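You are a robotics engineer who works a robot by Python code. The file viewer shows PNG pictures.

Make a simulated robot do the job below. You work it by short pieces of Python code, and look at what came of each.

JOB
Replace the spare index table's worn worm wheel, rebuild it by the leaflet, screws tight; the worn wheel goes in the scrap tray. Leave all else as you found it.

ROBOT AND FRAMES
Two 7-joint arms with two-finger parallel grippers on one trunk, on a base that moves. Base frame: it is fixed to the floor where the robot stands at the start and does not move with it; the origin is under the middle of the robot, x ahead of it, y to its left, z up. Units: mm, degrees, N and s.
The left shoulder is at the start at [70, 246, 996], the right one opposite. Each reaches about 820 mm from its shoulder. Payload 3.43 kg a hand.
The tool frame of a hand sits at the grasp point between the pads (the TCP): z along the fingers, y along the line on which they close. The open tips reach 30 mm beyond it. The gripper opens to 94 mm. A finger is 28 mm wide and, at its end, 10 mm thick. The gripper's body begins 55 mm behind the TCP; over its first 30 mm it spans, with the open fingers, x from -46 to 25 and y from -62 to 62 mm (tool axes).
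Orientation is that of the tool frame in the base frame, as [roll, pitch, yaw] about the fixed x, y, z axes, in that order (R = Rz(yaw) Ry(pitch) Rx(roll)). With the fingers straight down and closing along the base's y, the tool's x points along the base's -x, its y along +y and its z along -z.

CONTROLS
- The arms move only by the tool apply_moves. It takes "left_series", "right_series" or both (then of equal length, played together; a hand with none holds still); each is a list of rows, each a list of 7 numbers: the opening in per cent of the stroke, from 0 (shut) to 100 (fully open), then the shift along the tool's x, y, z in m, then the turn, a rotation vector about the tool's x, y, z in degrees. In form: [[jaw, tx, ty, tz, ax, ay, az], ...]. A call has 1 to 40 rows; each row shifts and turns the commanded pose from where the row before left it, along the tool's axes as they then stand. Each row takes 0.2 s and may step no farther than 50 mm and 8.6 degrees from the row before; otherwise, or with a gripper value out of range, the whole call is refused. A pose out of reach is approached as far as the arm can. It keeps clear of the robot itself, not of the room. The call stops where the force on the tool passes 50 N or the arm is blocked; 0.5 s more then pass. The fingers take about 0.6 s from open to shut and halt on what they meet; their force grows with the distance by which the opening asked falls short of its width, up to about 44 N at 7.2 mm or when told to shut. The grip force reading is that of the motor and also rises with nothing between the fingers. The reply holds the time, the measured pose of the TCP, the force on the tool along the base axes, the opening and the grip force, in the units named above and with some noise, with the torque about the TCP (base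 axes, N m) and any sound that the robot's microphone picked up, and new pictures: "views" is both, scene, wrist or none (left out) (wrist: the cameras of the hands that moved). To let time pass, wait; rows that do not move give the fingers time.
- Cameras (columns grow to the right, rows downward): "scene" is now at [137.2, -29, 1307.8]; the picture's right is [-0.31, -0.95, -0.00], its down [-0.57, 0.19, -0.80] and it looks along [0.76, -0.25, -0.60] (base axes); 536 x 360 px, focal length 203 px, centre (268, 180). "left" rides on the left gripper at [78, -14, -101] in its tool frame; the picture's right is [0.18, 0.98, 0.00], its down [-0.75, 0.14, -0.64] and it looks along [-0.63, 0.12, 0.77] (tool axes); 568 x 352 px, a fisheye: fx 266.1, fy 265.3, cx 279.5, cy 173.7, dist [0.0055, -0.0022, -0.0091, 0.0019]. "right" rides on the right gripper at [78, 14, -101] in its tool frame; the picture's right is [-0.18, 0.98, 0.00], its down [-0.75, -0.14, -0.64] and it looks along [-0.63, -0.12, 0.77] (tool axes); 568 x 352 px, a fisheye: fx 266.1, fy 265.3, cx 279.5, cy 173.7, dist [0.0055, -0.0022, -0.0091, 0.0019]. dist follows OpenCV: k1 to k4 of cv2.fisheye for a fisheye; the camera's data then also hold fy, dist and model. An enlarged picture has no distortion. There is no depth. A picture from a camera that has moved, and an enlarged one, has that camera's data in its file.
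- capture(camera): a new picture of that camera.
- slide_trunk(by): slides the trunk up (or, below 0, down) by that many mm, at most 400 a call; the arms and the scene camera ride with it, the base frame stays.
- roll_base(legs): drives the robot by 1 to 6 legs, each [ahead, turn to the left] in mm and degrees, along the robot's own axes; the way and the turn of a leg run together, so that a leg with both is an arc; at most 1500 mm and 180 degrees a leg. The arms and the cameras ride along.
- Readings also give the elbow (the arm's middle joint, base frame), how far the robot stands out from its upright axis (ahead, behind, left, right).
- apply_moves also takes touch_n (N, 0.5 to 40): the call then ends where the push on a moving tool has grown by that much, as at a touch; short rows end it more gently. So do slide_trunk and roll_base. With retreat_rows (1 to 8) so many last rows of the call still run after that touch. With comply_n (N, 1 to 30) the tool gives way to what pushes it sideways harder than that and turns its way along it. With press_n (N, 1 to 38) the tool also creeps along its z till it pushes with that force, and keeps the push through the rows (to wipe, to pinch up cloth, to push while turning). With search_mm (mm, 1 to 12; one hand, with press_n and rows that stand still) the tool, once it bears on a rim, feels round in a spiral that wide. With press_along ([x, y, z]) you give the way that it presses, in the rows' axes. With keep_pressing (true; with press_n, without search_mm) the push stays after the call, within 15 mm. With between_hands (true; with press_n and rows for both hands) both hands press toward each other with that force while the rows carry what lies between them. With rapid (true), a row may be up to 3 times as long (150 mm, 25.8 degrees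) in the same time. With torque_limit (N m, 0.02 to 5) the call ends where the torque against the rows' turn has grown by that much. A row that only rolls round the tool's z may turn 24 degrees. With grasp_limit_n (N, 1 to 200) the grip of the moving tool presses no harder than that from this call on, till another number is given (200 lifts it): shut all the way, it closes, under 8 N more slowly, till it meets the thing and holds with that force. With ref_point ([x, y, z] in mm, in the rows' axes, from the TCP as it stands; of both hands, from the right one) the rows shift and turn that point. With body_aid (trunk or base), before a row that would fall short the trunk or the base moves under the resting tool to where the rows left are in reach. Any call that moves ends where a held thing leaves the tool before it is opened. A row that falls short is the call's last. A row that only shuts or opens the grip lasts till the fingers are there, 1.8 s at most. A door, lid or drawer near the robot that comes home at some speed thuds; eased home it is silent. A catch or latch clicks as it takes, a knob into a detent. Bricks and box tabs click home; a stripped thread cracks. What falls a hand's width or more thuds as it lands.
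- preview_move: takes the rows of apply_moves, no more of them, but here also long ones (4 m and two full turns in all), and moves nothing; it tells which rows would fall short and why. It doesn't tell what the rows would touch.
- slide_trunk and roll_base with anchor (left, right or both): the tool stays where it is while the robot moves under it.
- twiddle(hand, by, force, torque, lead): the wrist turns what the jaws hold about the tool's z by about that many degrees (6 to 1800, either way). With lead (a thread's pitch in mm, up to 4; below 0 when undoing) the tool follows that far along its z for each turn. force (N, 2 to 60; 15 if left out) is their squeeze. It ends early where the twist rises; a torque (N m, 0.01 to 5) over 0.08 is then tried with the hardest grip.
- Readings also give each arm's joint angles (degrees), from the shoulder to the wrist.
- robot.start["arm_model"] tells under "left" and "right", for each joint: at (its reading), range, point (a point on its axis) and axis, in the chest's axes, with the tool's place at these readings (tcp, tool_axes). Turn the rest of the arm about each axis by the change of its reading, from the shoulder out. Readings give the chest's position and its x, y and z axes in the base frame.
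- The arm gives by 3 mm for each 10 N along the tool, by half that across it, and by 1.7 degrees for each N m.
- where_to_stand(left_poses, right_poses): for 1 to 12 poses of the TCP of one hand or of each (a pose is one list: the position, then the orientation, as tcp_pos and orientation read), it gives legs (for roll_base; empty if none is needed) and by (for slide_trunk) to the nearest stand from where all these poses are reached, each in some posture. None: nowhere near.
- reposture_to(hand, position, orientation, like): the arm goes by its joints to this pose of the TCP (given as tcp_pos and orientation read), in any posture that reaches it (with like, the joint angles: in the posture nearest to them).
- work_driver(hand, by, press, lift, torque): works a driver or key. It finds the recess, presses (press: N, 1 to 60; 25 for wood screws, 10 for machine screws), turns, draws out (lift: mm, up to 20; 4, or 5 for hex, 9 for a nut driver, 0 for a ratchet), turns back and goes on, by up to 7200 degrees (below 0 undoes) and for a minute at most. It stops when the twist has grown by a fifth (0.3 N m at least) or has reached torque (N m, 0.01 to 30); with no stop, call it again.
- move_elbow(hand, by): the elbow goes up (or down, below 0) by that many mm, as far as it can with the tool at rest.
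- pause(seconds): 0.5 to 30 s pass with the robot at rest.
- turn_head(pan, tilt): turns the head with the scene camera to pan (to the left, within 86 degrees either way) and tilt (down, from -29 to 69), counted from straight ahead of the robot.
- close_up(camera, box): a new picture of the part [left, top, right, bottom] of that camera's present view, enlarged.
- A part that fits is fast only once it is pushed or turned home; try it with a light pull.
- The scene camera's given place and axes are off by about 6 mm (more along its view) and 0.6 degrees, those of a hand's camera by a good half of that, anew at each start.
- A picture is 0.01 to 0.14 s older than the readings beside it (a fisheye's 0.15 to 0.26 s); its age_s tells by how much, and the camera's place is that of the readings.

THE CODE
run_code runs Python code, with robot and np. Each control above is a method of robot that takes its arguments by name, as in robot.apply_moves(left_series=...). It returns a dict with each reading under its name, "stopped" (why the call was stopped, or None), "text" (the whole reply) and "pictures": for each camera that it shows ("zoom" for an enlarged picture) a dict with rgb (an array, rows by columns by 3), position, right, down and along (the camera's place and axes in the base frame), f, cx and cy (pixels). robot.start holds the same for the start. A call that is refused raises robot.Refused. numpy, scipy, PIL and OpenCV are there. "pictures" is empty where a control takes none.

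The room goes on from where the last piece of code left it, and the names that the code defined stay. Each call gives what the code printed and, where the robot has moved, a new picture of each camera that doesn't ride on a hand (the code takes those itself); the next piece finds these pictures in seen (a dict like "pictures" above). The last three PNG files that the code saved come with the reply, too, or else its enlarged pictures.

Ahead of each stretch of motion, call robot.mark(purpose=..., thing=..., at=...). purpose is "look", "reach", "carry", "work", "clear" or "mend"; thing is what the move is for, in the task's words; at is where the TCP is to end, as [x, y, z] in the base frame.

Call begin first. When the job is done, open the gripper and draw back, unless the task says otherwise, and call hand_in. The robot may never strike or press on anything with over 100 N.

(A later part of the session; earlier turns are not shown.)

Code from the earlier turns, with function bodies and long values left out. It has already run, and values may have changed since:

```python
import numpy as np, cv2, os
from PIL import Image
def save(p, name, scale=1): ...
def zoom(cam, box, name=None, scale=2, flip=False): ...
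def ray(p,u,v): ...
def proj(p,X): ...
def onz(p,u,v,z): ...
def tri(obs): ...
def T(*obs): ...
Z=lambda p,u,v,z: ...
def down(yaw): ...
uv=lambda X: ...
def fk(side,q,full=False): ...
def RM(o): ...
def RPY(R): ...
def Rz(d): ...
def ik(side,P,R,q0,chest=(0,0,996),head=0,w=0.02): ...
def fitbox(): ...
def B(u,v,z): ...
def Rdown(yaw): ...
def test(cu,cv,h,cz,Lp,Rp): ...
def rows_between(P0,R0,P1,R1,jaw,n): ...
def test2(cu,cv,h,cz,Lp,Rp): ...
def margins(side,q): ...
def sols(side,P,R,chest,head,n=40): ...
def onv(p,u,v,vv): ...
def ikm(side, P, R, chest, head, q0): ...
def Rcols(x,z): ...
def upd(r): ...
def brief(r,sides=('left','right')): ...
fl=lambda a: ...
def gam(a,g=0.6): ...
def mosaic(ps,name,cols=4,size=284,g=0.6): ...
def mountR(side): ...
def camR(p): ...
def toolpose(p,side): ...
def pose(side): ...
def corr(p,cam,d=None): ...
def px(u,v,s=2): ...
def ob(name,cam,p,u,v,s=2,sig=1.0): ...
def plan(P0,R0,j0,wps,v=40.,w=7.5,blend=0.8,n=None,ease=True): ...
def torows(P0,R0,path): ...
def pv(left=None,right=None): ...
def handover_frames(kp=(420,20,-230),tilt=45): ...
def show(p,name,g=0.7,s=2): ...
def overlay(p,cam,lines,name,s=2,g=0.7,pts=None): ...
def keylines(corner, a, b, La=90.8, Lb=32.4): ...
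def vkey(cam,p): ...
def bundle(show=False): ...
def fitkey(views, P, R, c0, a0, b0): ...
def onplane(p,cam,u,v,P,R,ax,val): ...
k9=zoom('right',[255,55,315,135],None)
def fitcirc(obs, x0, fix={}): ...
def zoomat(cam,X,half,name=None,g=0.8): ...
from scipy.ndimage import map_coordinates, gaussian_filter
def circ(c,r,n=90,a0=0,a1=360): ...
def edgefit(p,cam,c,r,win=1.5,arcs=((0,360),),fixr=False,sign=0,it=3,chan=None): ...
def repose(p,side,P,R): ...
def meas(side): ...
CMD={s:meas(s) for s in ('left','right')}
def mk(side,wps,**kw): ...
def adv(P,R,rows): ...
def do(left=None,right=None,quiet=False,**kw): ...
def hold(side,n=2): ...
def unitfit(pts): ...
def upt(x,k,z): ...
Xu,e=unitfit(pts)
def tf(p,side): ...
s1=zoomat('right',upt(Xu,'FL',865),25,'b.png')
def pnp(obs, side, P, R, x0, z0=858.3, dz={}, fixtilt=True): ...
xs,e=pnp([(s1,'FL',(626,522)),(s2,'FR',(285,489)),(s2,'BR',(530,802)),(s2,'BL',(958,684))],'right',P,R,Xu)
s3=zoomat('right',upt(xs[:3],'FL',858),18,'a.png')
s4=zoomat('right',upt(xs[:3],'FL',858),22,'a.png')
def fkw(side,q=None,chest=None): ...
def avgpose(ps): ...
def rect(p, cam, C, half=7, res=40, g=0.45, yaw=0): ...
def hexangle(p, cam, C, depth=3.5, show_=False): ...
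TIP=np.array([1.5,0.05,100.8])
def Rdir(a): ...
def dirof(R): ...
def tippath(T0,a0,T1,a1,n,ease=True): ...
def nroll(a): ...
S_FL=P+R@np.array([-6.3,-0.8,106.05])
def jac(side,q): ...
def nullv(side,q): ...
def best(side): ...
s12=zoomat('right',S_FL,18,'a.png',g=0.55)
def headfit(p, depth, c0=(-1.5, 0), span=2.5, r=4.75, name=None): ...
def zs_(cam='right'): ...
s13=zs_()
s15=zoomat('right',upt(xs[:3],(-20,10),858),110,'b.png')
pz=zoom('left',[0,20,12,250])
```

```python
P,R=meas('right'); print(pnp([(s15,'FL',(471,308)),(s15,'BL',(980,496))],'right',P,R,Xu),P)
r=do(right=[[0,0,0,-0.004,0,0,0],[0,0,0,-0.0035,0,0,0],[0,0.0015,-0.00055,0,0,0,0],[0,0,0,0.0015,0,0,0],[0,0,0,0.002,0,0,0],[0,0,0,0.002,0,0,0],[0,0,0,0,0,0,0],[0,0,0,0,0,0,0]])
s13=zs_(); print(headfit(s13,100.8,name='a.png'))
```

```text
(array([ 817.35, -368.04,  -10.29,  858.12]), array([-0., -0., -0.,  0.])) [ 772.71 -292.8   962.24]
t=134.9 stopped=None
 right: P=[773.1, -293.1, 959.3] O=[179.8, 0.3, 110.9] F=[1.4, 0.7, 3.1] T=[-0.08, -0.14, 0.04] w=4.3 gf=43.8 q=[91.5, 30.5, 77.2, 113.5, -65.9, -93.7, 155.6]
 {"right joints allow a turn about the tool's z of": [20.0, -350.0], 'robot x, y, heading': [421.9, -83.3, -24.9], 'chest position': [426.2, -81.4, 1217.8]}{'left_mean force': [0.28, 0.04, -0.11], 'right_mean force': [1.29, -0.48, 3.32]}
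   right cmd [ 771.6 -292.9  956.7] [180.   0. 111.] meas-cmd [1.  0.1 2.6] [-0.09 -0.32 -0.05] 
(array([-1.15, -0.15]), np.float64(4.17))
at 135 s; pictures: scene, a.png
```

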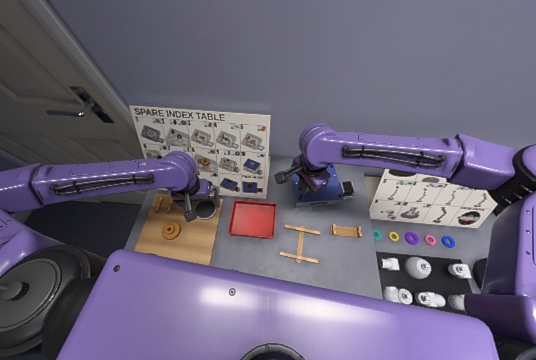

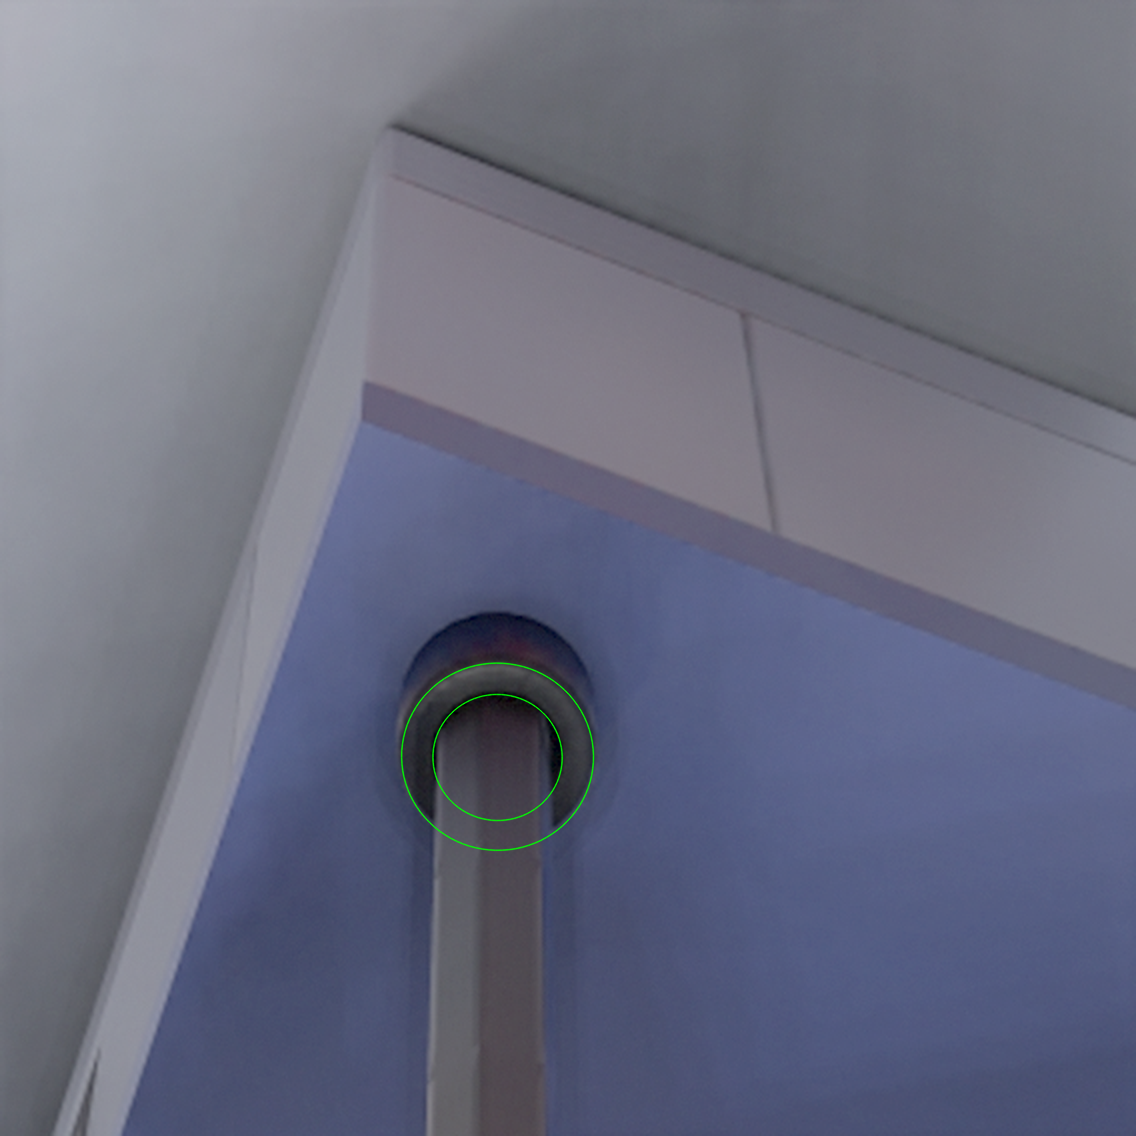

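```python
TIP=np.array([0.5,-0.1,103.7])
P,R=CMD['right']; d=R.T@np.array([0.5,-0.1,-1.8])/1000
r=do(right=[[0]+fl(d)+[0,0,-2]],quiet=True)
pk=0
for i in range(12):
    r=do(right=[[0,0,0,0,0,0,-3]],quiet=True); T=r['right_torque']; 
    print(i,r['right_orientation'],r['right_ft_force'],T,r['right_grip_width'],r['right_tcp_pos'][2],r['stopped'],[k for k in r if 'sound' in k or 'heard' in k])
    if abs(T[2])>1.3 or r['right_grip_width']>5.6 or (pk>0.25 and abs(T[2])<0.6*pk): break
    pk=max(pk,abs(T[2]))
s13=zs_(); print(headfit(s13,100.5,name='a.png'))
```

```text
0 [-179.9, 0.2, 115.8] [0.6, -1.2, 8.4] [-0.1, -0.07, -0.03] 4.3 958.1 None []
1 [179.7, 0.0, 118.8] [0.5, -0.6, 7.4] [-0.05, -0.02, 0.04] 4.3 958.3 None []
2 [179.5, 0.2, 121.8] [1.6, -0.7, 7.3] [-0.01, -0.11, -0.04] 4.3 958.3 None []
3 [179.9, 0.3, 124.8] [-0.1, -0.5, 9.3] [-0.07, -0.01, -0.01] 4.3 958.6 None []
4 [179.8, 0.4, 127.9] [0.9, -0.7, 8.1] [-0.08, -0.15, -0.03] 4.3 958.6 None []
5 [179.8, 0.0, 130.9] [1.2, 0.1, 8.2] [-0.02, -0.07, -0.03] 4.3 958.6 None []
6 [179.4, 0.3, 133.9] [1.3, 0.5, 6.7] [0.02, -0.11, -0.03] 4.3 958.5 None []
7 [179.6, 0.0, 136.8] [0.9, 0.2, 9.0] [-0.05, -0.06, 0.02] 4.3 958.5 None []
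8 [179.8, 0.3, 140.1] [1.0, 0.8, 9.9] [0.01, -0.1, 0.0] 4.3 958.5 None []
9 [179.8, 0.0, 142.9] [1.0, 0.2, 6.9] [0.0, -0.1, 0.03] 4.3 958.7 None []
10 [179.6, 0.5, 145.8] [2.4, 0.5, 10.0] [-0.01, -0.14, -0.02] 4.3 958.2 None []
11 [179.6, 0.3, 148.8] [0.6, 0.5, 9.9] [-0.02, -0.11, 0.01] 4.3 958.2 None []
(array([-0.05, -0.05]), np.float64(3.93))
at 142 s; pictures: scene, a.png
```

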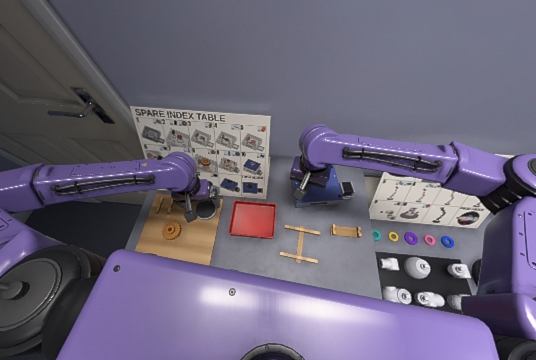

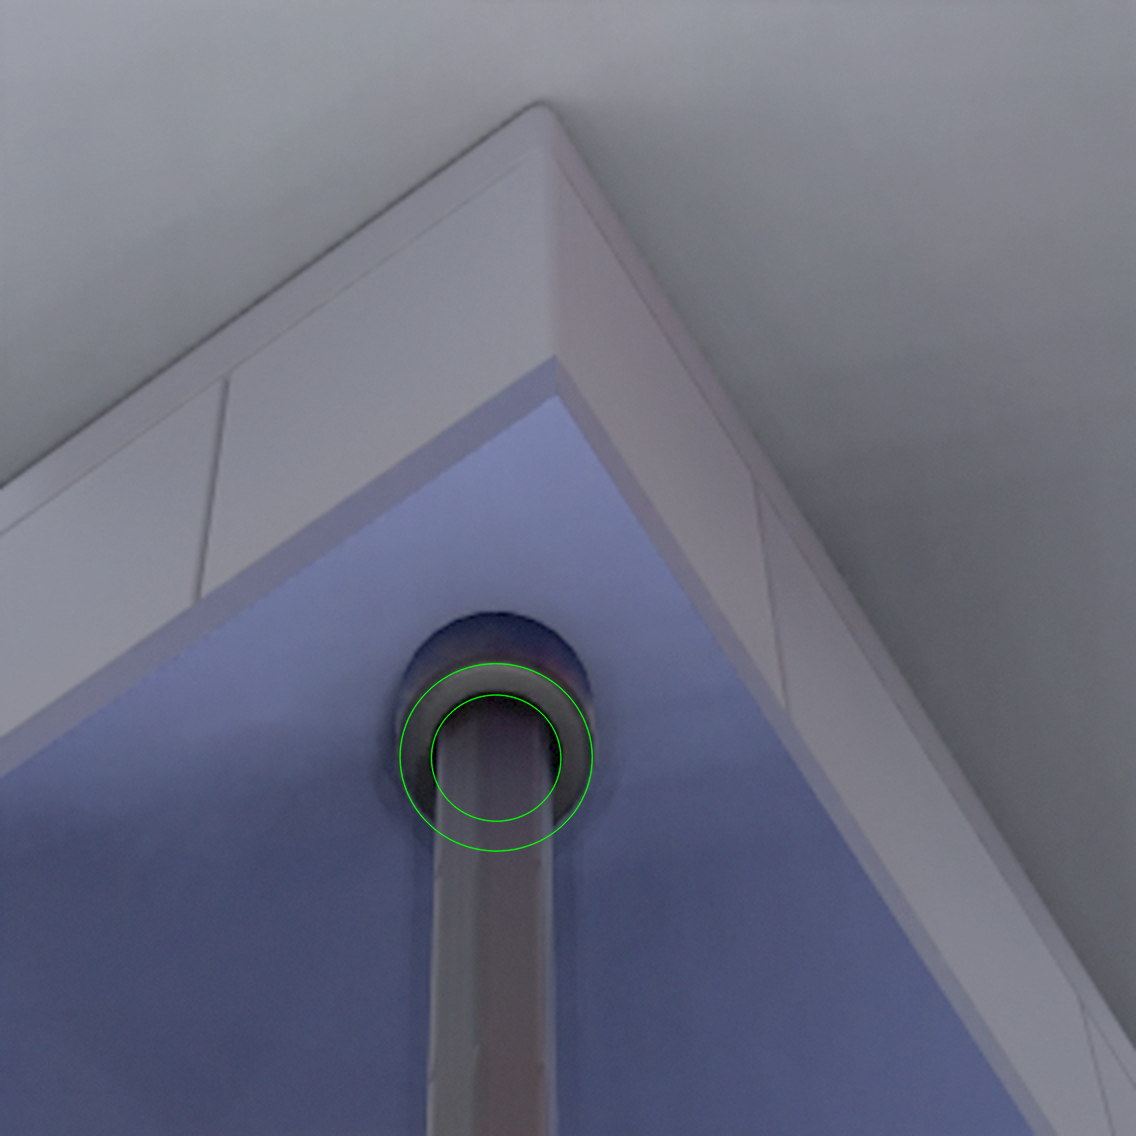

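```python
def rollrows(a,dz=0,mx=23.5):
    # a: degrees anticlockwise seen from above; dz: rise in mm
    n=max(int(np.ceil(abs(a)/mx))+1,2); w=np.minimum(1,np.minimum(np.arange(1,n+1),np.arange(n,0,-1))/2.); w=w/w.sum()
    return [[0,0,0,float(-dz*x/1000),0,0,float(-a*x)] for x in w]
r=do(right=rollrows(411-149),torque_limit=1.0)
print(r['right_elbow'])
s13=zs_(); print(headfit(s13,100.5,name='a.png'))
```

```text
t=145.6 stopped=None
 right: P=[771.9, -291.4, 959.0] O=[180.0, -0.4, 50.9] F=[0.1, -0.3, 10.8] T=[0.0, -0.03, -0.01] w=4.3 gf=43.7 q=[57.3, 28.6, 110.5, 113.5, -68.5, -129.8, -132.3]
 {"right joints allow a turn about the tool's z of": [320.0, -50.0], 'robot x, y, heading': [421.9, -83.3, -24.9], 'chest position': [423.8, -81.0, 1219.3]}
   right cmd [ 772.1 -293.   954.9] [180.   0.  51.] meas-cmd [-0.1  1.   4.2] [ 0.33 -0.36 -0.02] 
[546.0, -537.0, 1082.8]
(array([-0.4 , -0.45]), np.float64(4.07))
at 146 s; pictures: scene, a.png
```

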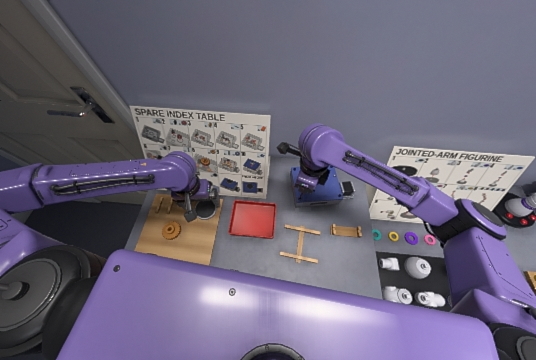

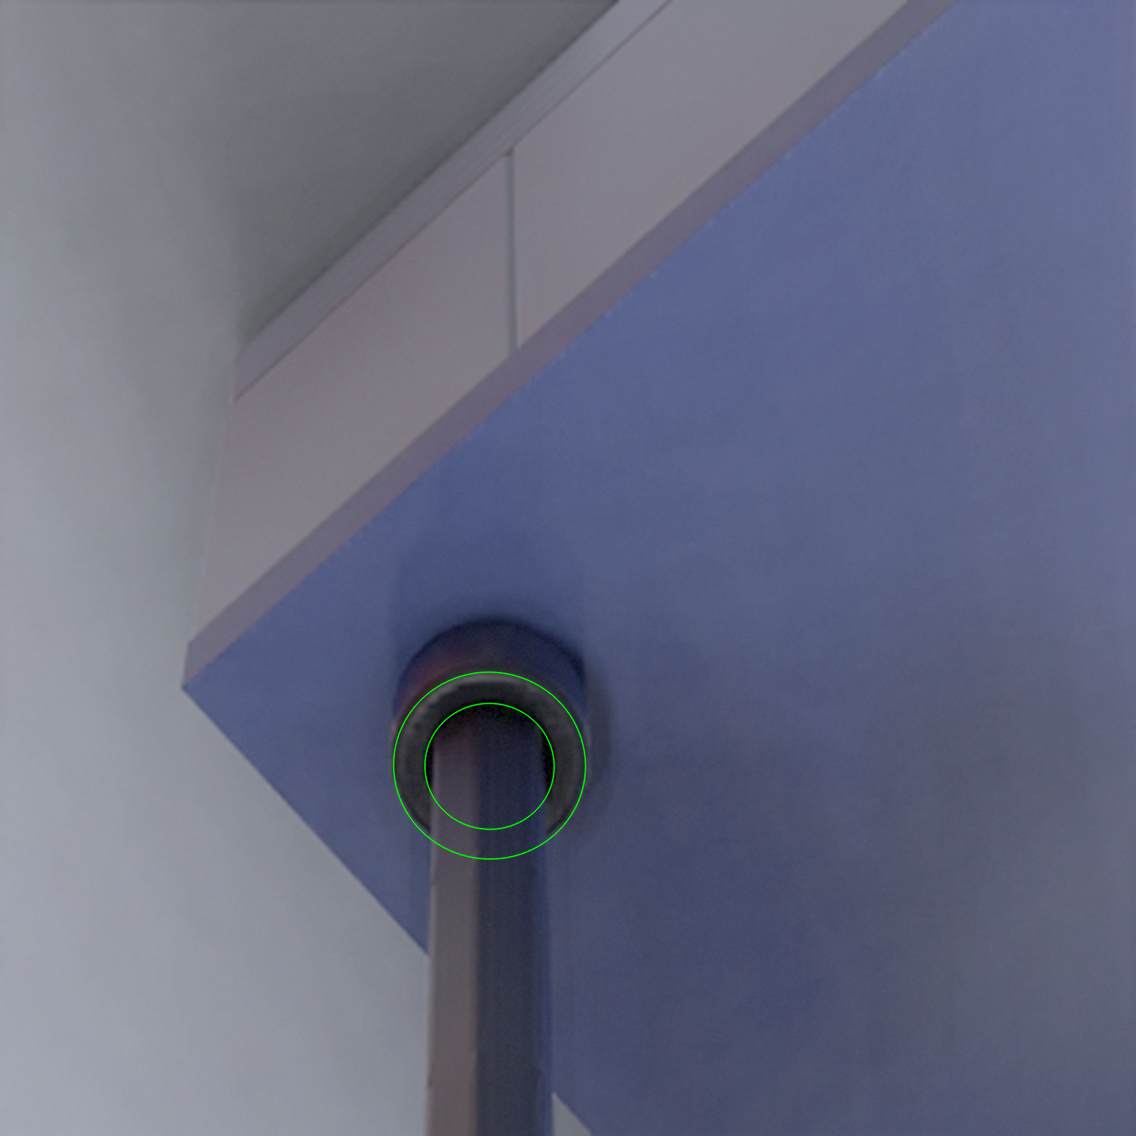

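```python
rows=[[0,0,0,-0.005,0,0,0],[0,0,0,-0.005,0,0,0]]+rollrows(-300)
r=do(right=rows); print(r['right_elbow'])
s13=zs_(); print(headfit(s13,103.7+2.6,name='a.png'))
print(onplane(s13,'right',478,668,*toolpose(s13,'right'),2,103.7))
```

```text
t=149.3 stopped=None
 right: P=[772.8, -292.3, 965.2] O=[-180.0, -0.2, 110.9] F=[0.7, -0.2, -0.7] T=[0.0, 0.01, -0.02] w=4.3 gf=43.8 q=[95.0, 29.9, 74.9, 113.4, -63.8, -91.5, 154.4]
 {"right joints allow a turn about the tool's z of": [80.0, -350.0], 'robot x, y, heading': [421.9, -83.3, -24.9], 'chest position': [425.4, -80.3, 1216.8]}
   right cmd [ 772.1 -293.   964.9] [180.   0. 111.] meas-cmd [-0.   1.  -0.4] [ 0.15  0.09 -0.05] 
[575.5, -554.3, 1230.3]
(array([-0.95, -0.15]), np.float64(4.2))
[  3.84  -0.4  103.7 ]
at 149 s; pictures: scene, a.png
```

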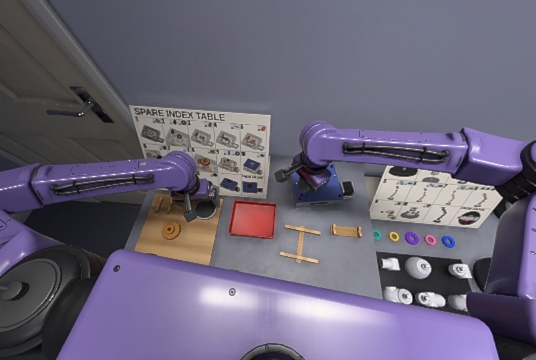

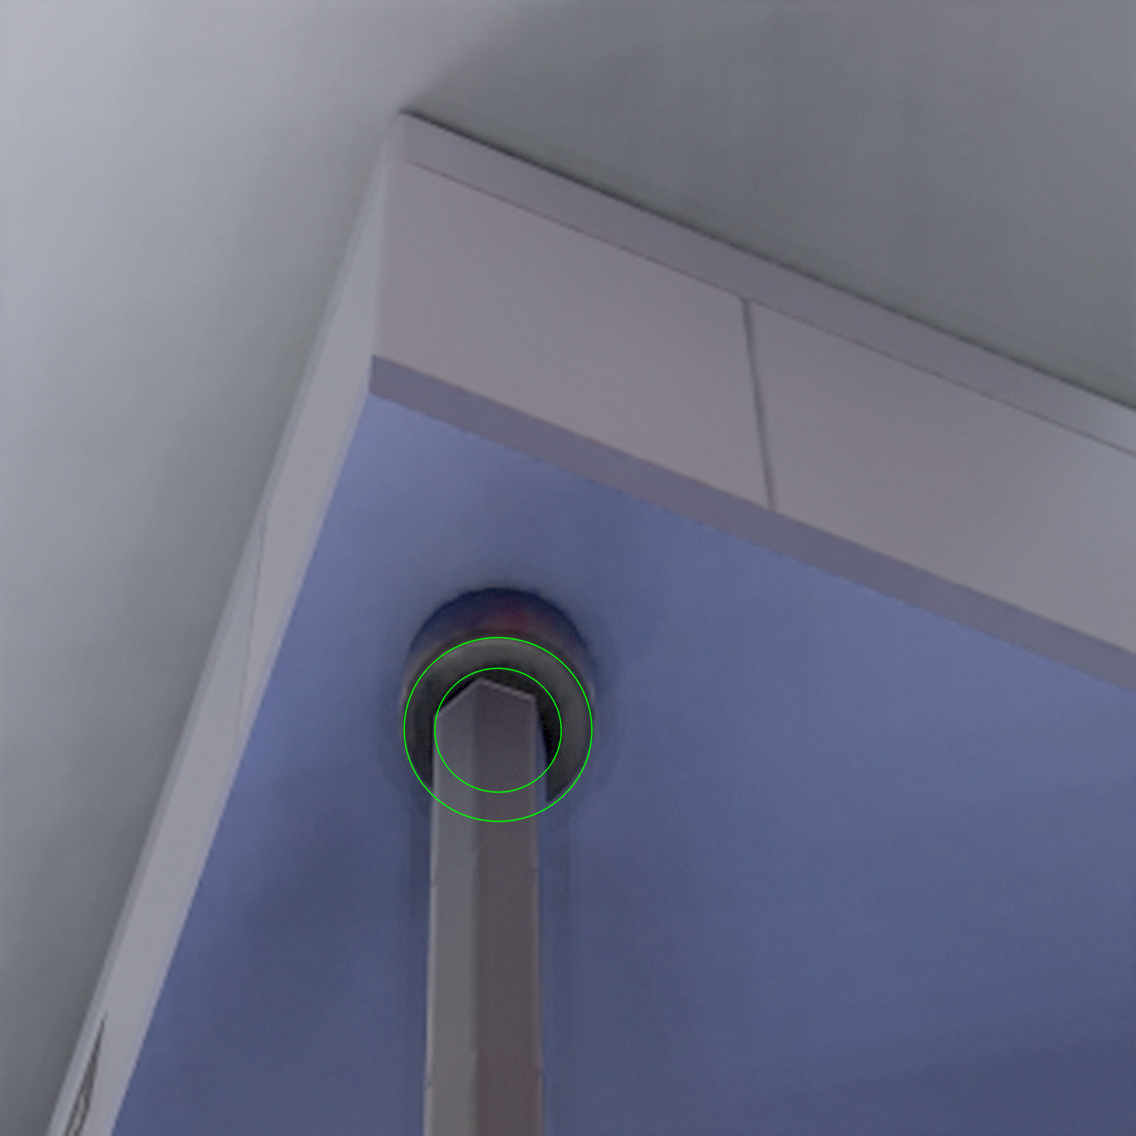

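```python
def tipfit(p,c0=None,span=1.5):
    pc=corr(tf(p,'right'),'right'); g=gaussian_filter(p['rgb'].astype(float),(0.6,0.6,0))
    gm=np.sqrt(sum(np.gradient(g[...,i],axis=a)**2 for i in range(3) for a in (0,1)))
    rr=2.887; L=TIP[2]; C=[np.array([-rr*np.cos(a),rr*np.sin(a),-L]) for a in np.radians([-60,0,60])]
    pts=[C[0]+(C[1]-C[0])*s for s in np.linspace(0,1,14)]+[C[1]+(C[2]-C[1])*s for s in np.linspace(0,1,14)]
    pts+=[C[0]+[0,0,z] for z in np.linspace(0,22,14)]; pts=np.array(pts)
    c=np.array([-TIP[0],TIP[1]]) if c0 is None else np.array(c0)
    for sp,stp in ((span,0.1),(0.12,0.03)):
        grid=[]
        for dx in np.arange(-sp,sp+1e-6,stp):
            for dy in np.arange(-sp,sp+1e-6,stp):
                q=proj(pc,pts+[c[0]+dx,c[1]+dy,0]); grid.append((np.sqrt(map_coordinates(gm,[q[:,1],q[:,0]],order=1)).mean(),dx,dy))
        b=max(grid); c=c+b[1:]
    return np.array([-c[0],c[1]]),round(b[0],2)
print(tipfit(s13),tipfit(s12),tipfit(s3),tipfit(s1),tipfit(s4))
```

```text
(array([ 0.5 , -0.43]), np.float64(4.48)) (array([ 0.96, -0.27]), np.float64(4.41)) (array([ 0.54, -0.3 ]), np.float64(2.92)) (array([ 0.57, -0.3 ]), np.float64(4.18)) (array([ 0.4, -0.2]), np.float64(3.1))
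at 149 s; pictures: none, as the robot has not moved
```

```python
TIP=np.array([0.5,-0.35,103.7]); KZ=0.42; SOCK=3.25; GAP=2.5
LOG=[]
def aim(gap=GAP,name=None,span=2.0):
    p=zs_(); off,sc=headfit(p,TIP[2]+gap,c0=(-TIP[0],TIP[1]),span=span,name=name); return off+[0.2,0],sc
def insrows(off,gap,press):
    dn=gap+SOCK+press*KZ
    return [[0,float(off[0]/1000),float(off[1]/1000),float(max(gap-1.5,0)/1000),0,0,0]]+[[0,0,0,float((dn-max(gap-1.5,0))/3000),0,0,0]]*3
def stroke(a,gap=GAP,press=5,back=True,name=None,lead=1.0,tl=1.0):
    off,sc=aim(gap,name)
    if np.abs(off).max()>1.9: print('aim off',off,sc); return None
    r=do(right=insrows(off*0.85,gap,press)+rollrows(a,dz=lead*a/360)+hold('right'),quiet=True,torque_limit=tl)
    F=np.array(r.get('right_mean force',r['right_ft_force'])); zf=CMD['right'][0][2]+F[2]*KZ
    o2,_=headfit(zs_(),TIP[2]-SOCK,c0=(-TIP[0],TIP[1]),span=1.75)
    print(f"t={r['time_s']} aim={off} F={F} Tz={r['right_torque'][2]} floor={zf:.2f} zread={meas('right')[0][2]:.1f} in={o2} w={r['right_grip_width']} q7={r['right_joint angles'][6]} el={r['right_elbow'][2]}",r['stopped'] or '',[(k,r[k]) for k in r if 'sound' in k or 'hear' in k])
    LOG.append(zf)
    if r['stopped']: return None
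    if back:
        up=F[2]*KZ+SOCK+GAP
        do(right=[[0,0,0,float(-up/2000),0,0,0]]*2+rollrows(-a),quiet=True)
    return zf
print(954.9+10.8*KZ, 964.9-(954.9+10.8*KZ)-SOCK)
stroke(300,gap=2.2); stroke(300,name='a.png')
```

```text
959.4359999999999 2.2140000000000555
t=153.5 aim=[-0.6  0.1] F=[0.52 0.82 2.83] Tz=0.01 floor=959.38 zread=960.0 in=[-1.1 -0.9] w=4.3 q7=-133.7 el=1088.8  []
t=161.5 aim=[0.15 0.1 ] F=[0.09 1.42 5.38] Tz=-0.01 floor=960.37 zread=960.8 in=[-1.35 -0.8 ] w=4.3 q7=-134.2 el=1100.3  []
at 165 s; pictures: scene, a.png
```

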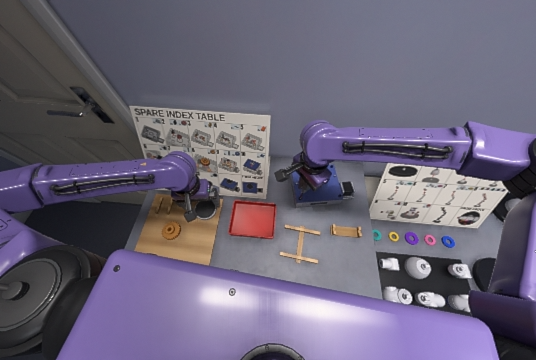

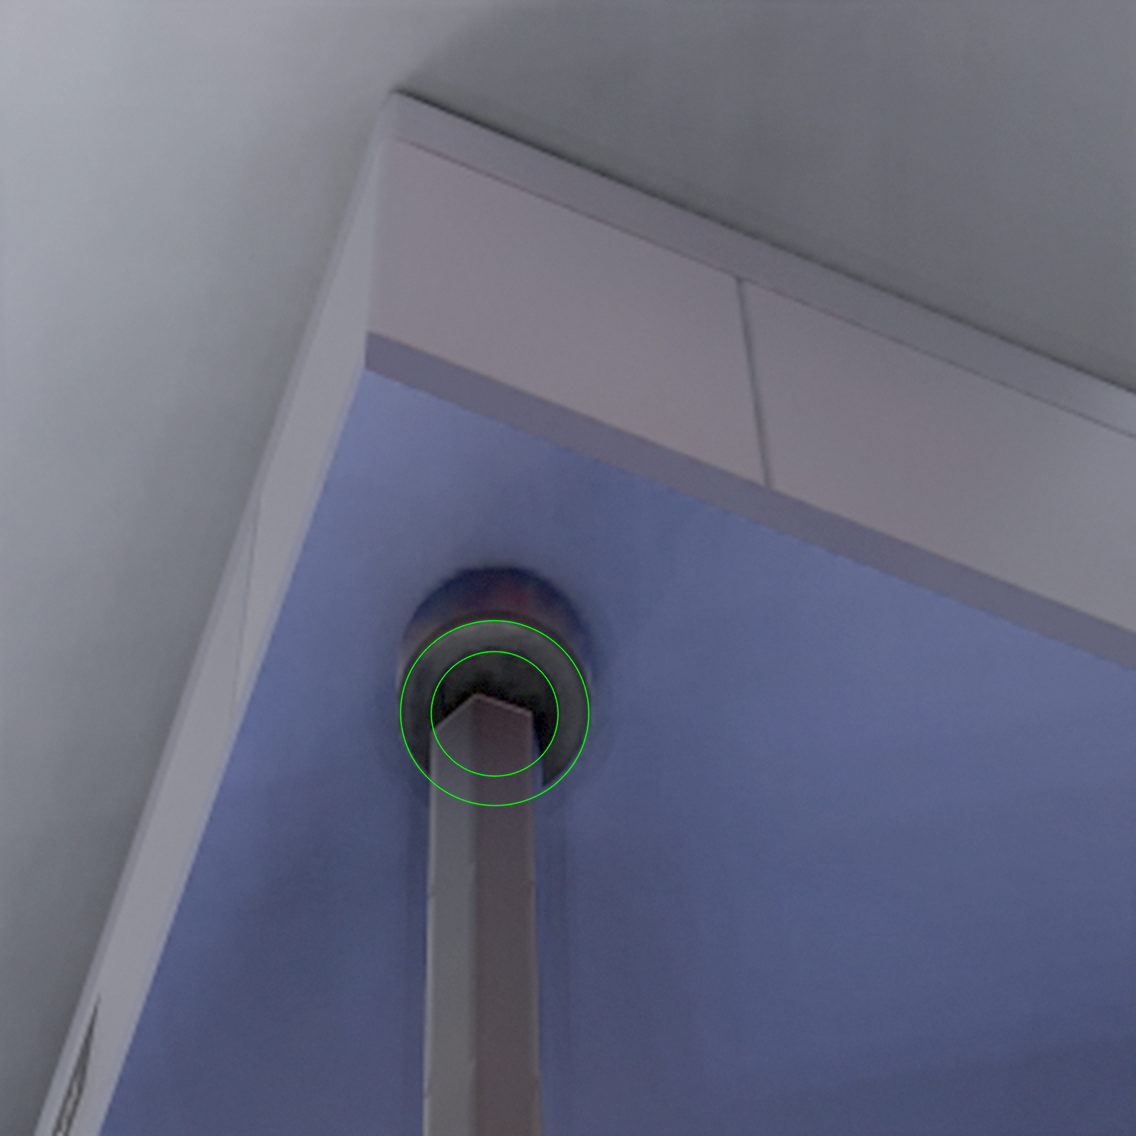

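```python
s16=zs_(); print(tipfit(s16,span=2.5)); print(headfit(s16,106.2,name='a.png'))
s17=zoom('right',[255,55,315,150]); show(s17,'b.png',g=0.55)
P,R=meas('right'); s18=zoomat('scene',P+R@np.array([-10,0,50]),45,'c.png',g=0.6)
```

```text
(array([-0.5 , -0.72]), np.float64(4.33))
(array([-0.15, -0.2 ]), np.float64(4.41))
at 165 s; pictures: a.png, b.png, c.png
```

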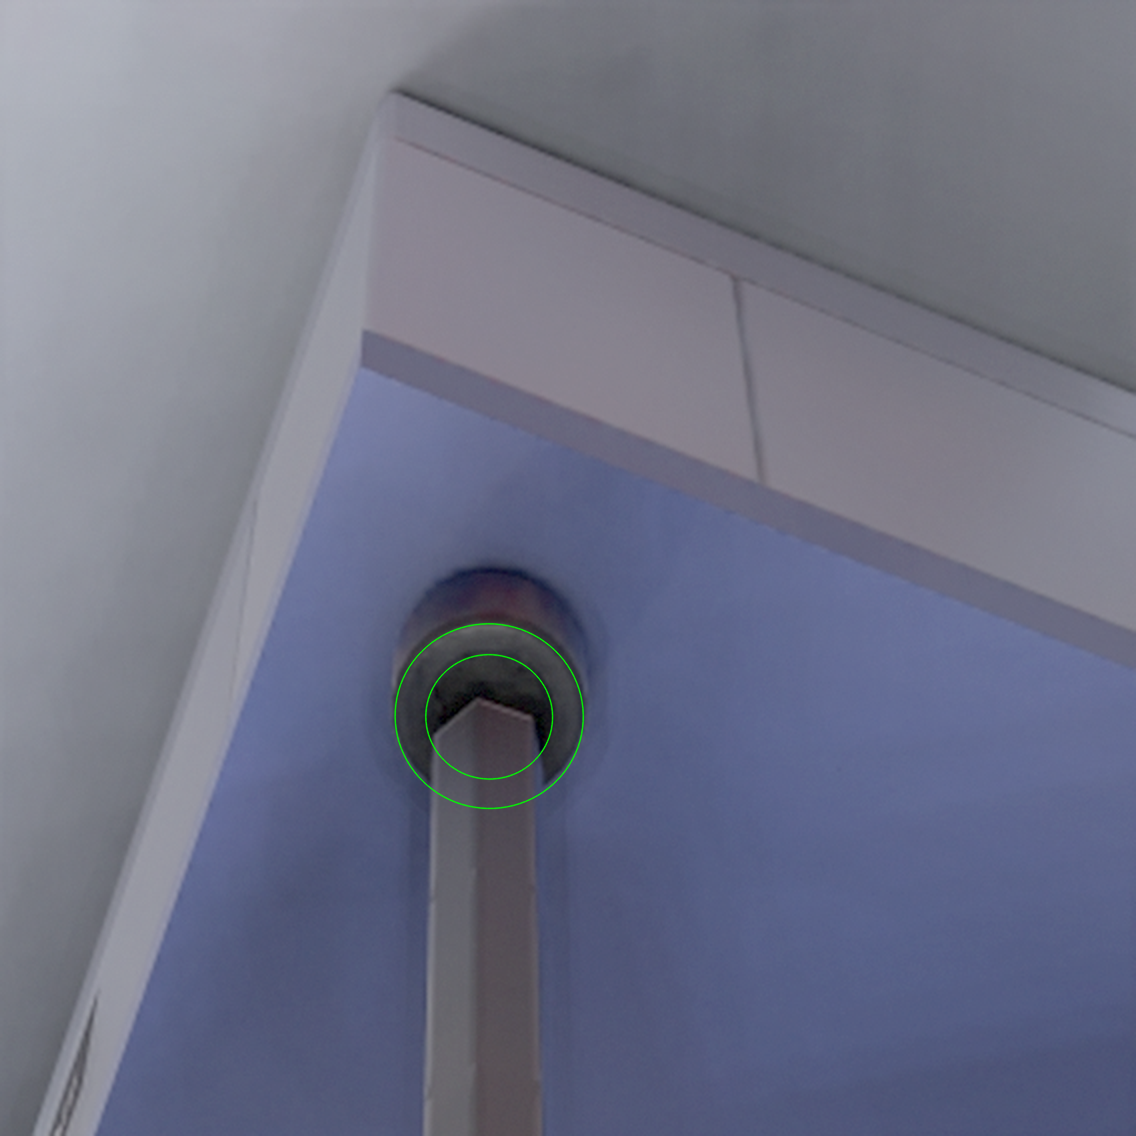

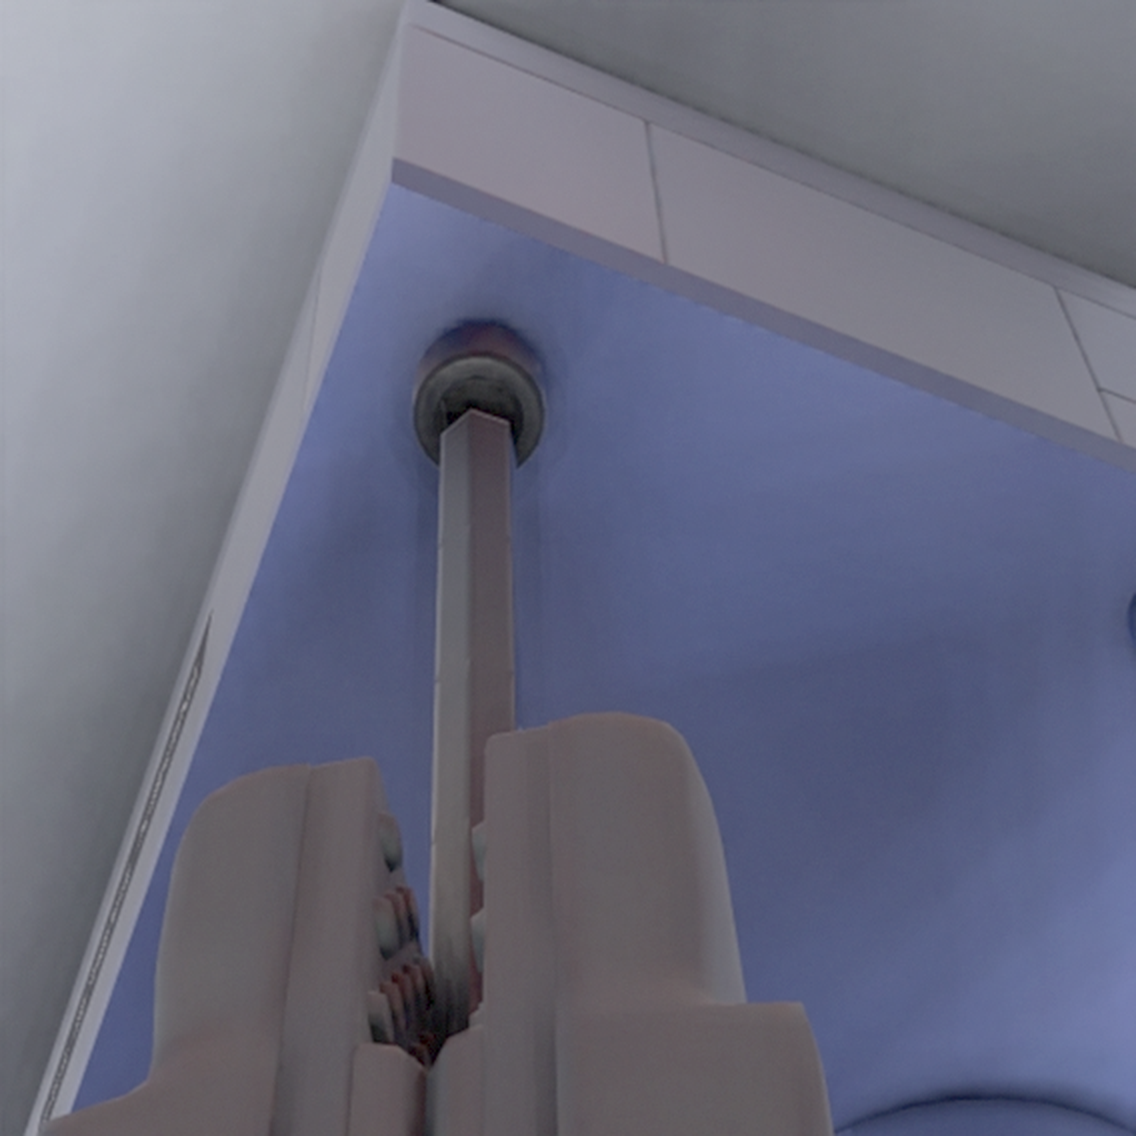

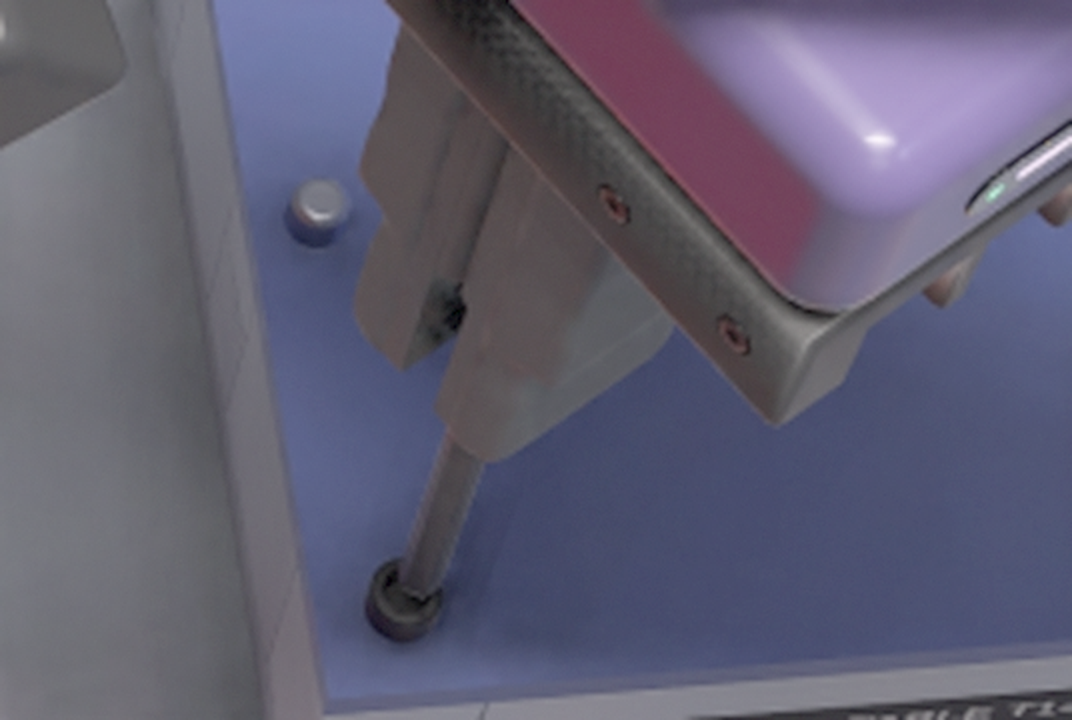

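```python
def marks(p,pts): return [onplane(p,'right',u,v,*toolpose(p,'right'),0,2.0)[1:].round(2) for u,v in pts]
print(marks(k9,[(424,490),(422,625),(418,790),(413,985)]))
print(marks(s17,[(441,432),(439,545),(437,682),(432,845)]))
def strip(p):
    pc=corr(tf(p,'right'),'right'); zz=np.arange(110,25,-0.08); yy=np.arange(-5,5,0.08); Y,Zz=np.meshgrid(yy,zz)
    X=np.stack([np.full(Y.size,-2.0),Y.ravel(),-Zz.ravel()],1); q=proj(pc,X).astype(np.float32).reshape(*Y.shape,2)
    return gam(cv2.remap(p['rgb'],q[...,0],q[...,1],cv2.INTER_CUBIC),0.55)
Image.fromarray(np.hstack([strip(p) for p in (k9,s1,s3,s12,s13,s16,s17)])).save('a.png')
```

```text
[array([ -2.69, 103.71]), array([-2.52, 83.46]), array([-2.42, 62.44]), array([-2.34, 41.66])]
[array([ -2.96, 101.28]), array([-2.8 , 81.74]), array([-2.6 , 61.48]), array([-2.56, 41.26])]
at 165 s; pictures: a.png
```

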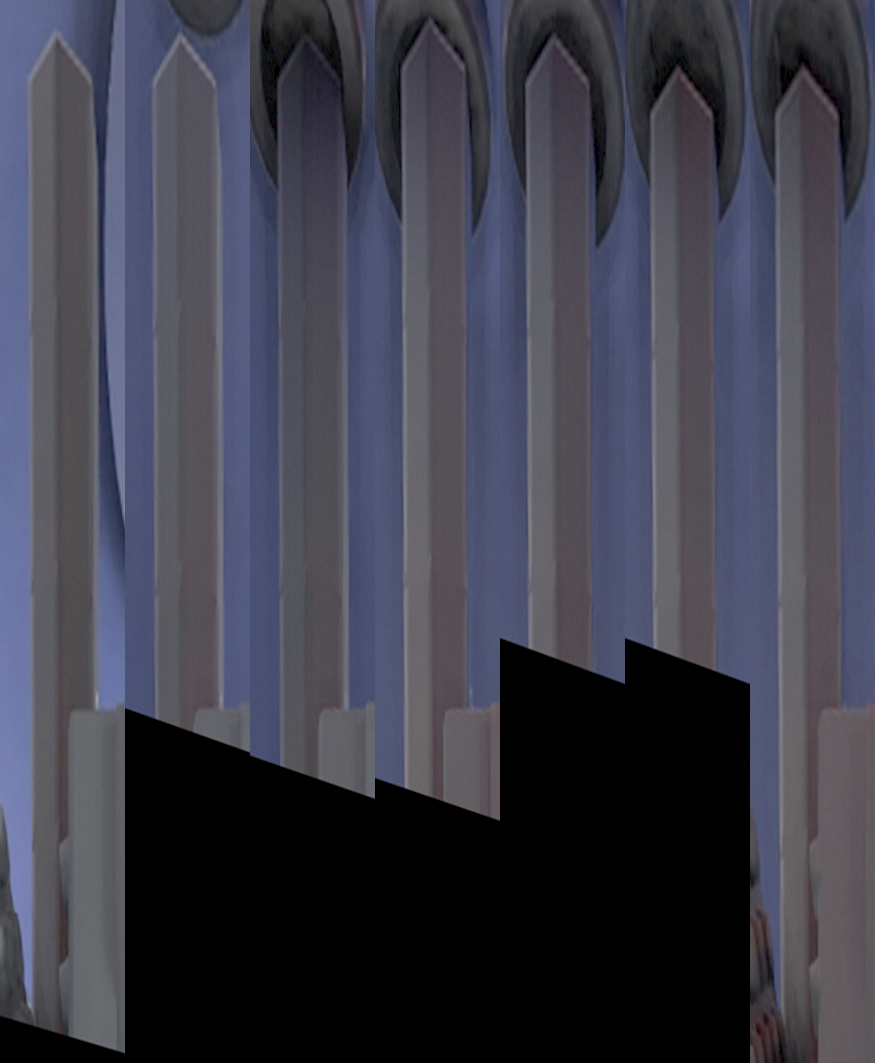

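```python
TIP[:2]=[-0.5,-0.6]
def rollrows(a,dz=0,mx=23.5,ecc=True):
    n=max(int(np.ceil(abs(a)/mx))+1,2); w=np.minimum(1,np.minimum(np.arange(1,n+1),np.arange(n,0,-1))/2.); w=w/w.sum(); rows=[]
    e=np.array([TIP[0],TIP[1],0]) if ecc else np.zeros(3)
    for x in w:
        t=e-Rz(-a*x)@e; rows.append([0,float(t[0]/1000),float(t[1]/1000),float(-dz*x/1000),0,0,float(-a*x)])
    return rows
def aim(gap=GAP,name=None,span=2.0):
    p=zs_(); t,ts=tipfit(p,span=1.0)
    if ts>2.8: TIP[:2]=0.7*t+0.3*TIP[:2]
    off,sc=headfit(p,TIP[2]+gap,c0=(-TIP[0],TIP[1]),span=span,name=name); return off+[0.2,0],sc
def stroke(a,gap=GAP,press=5,back=True,name=None,lead=1.0,tl=1.0,aback=None):
    off,sc=aim(gap,name)
    if np.abs(off).max()>1.9: print('aim off',off,sc); return None
    r=do(right=insrows(off*0.9,gap,press)+rollrows(a,dz=lead*a/360)+hold('right'),quiet=True,torque_limit=tl)
    F=np.array(r.get('right_mean force',r['right_ft_force'])); zf=CMD['right'][0][2]+F[2]*KZ
    o2,_=headfit(zs_(),TIP[2]-SOCK,c0=(-TIP[0],TIP[1]),span=1.75)
    print(f"t={r['time_s']} tip={TIP[:2]} aim={off} F={F} Tz={r['right_torque'][2]} floor={zf:.2f} zread={meas('right')[0][2]:.1f} in={o2} w={r['right_grip_width']} q7={r['right_joint angles'][6]} el={r['right_elbow'][2]}",r['stopped'] or '',[(k,r[k]) for k in r if 'sound' in k or 'hear' in k])
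    LOG.append(zf)
    if r['stopped']: return None
    if back:
        up=F[2]*KZ+SOCK+GAP
        do(right=[[0,0,0,float(-up/2000),0,0,0]]*2+rollrows(-a if aback is None else -aback),quiet=True)
    return zf
for i in range(3):
    if stroke(300) is None: break
s16=zs_(); print(tipfit(s16)); print(headfit(s16,106.2,name='a.png'))
s18=zoomat('scene',S_FL+[0,0,5],25,'b.png',g=0.6)
```

```text
t=169.3 tip=[-0.5  -0.69] aim=[1.05 0.15] F=[0.08 0.52 5.2 ] Tz=-0.04 floor=961.29 zread=962.5 in=[-0.55 -0.4 ] w=4.3 q7=-134.6 el=1109.1  []
t=177.0 tip=[-0.64 -0.71] aim=[ 0.3  -0.05] F=[-0.23  1.35  3.46] Tz=0.02 floor=961.47 zread=963.2 in=[-0.7 -0.3] w=4.3 q7=-135.6 el=1116.4  []
t=184.8 tip=[-0.85 -0.73] aim=[0.4  0.75] F=[-0.66  1.27 -0.06] Tz=0.02 floor=960.18 zread=962.3 in=[-0.6 -0.3] w=4.3 q7=-136.2 el=1124.7  []
(array([-1.08, -0.7 ]), np.float64(4.46))
(array([-0.4 , -0.77]), np.float64(4.56))
at 189 s; pictures: scene, a.png, b.png
```

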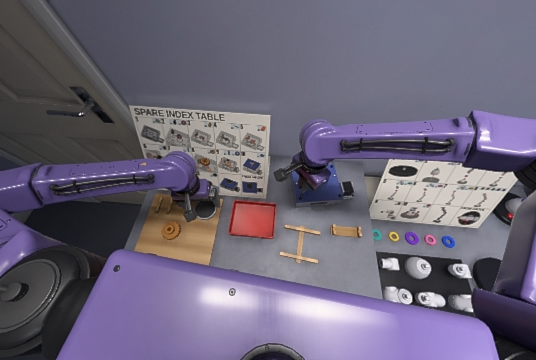

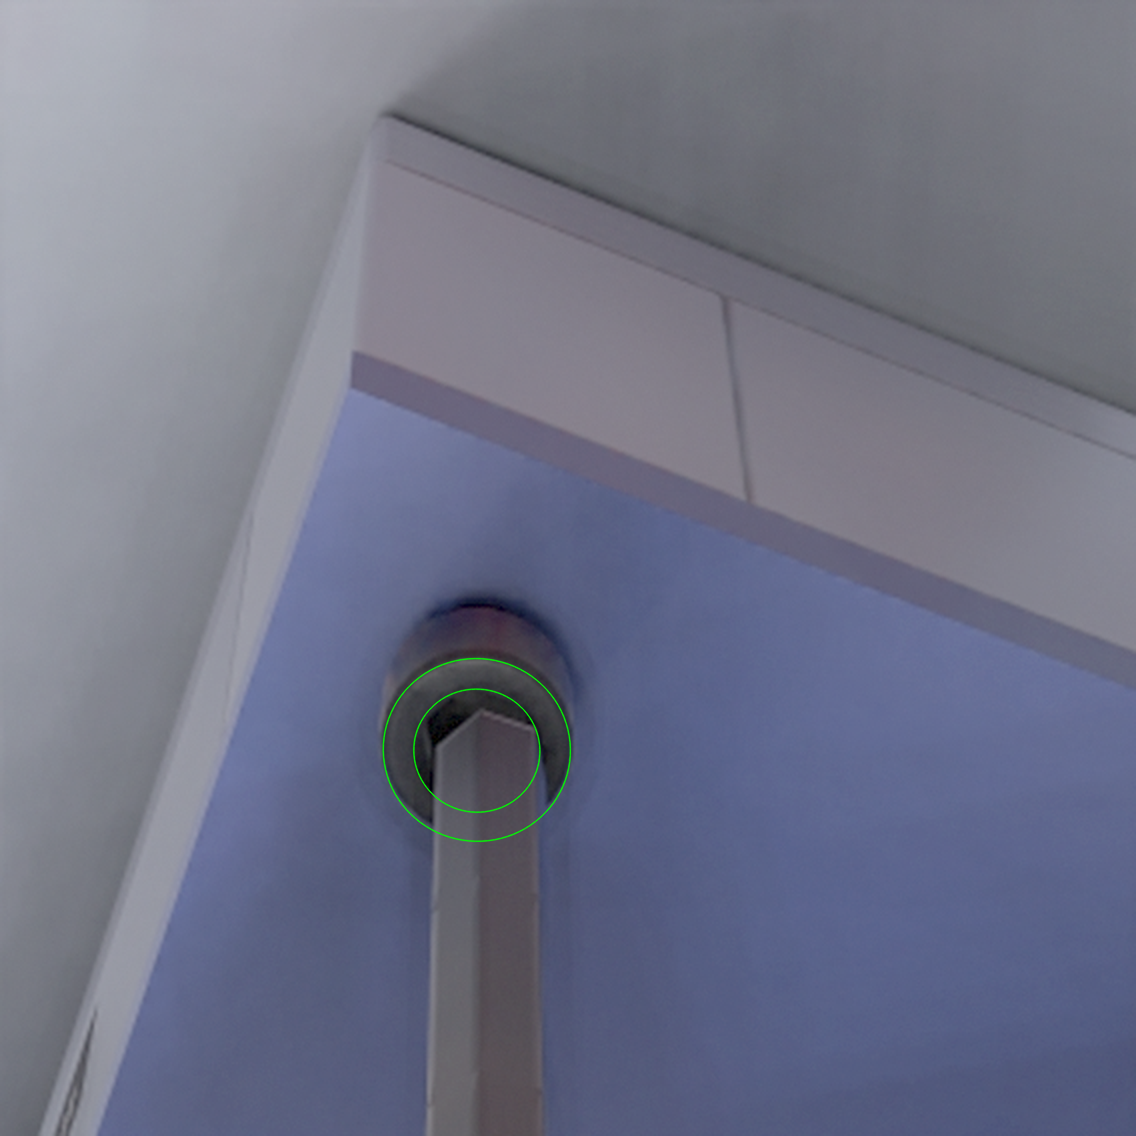

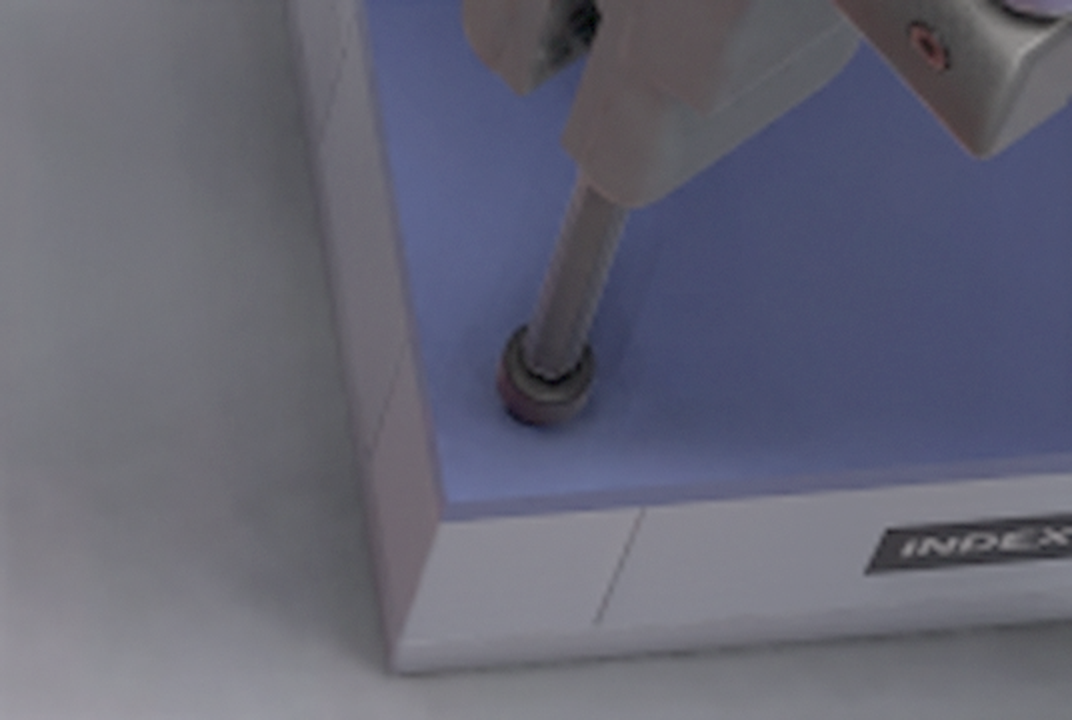

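```python
print(meas('right')[0],fkw('right')[0],CMD['right'][0],RPY(meas('right')[1]),RPY(CMD['right'][1]))
s19=zoomat('right',upt(xs[:3],(-20,40),858),75,'a.png',g=0.6)
pz=zoom('left',[0,0,8,340]); print(pz['f'],proj(corr(pz,'left'),S_FL)); show(pz,'b.png')
```

```text
[ 773.81 -290.48  967.21] [ 774.19 -291.95  966.71] [ 772.56 -291.55  965.93] [-179.95   -0.15  110.97] [180.   0. 111.]
132.4 [-71.75 201.49]
at 189 s; pictures: a.png, b.png
```

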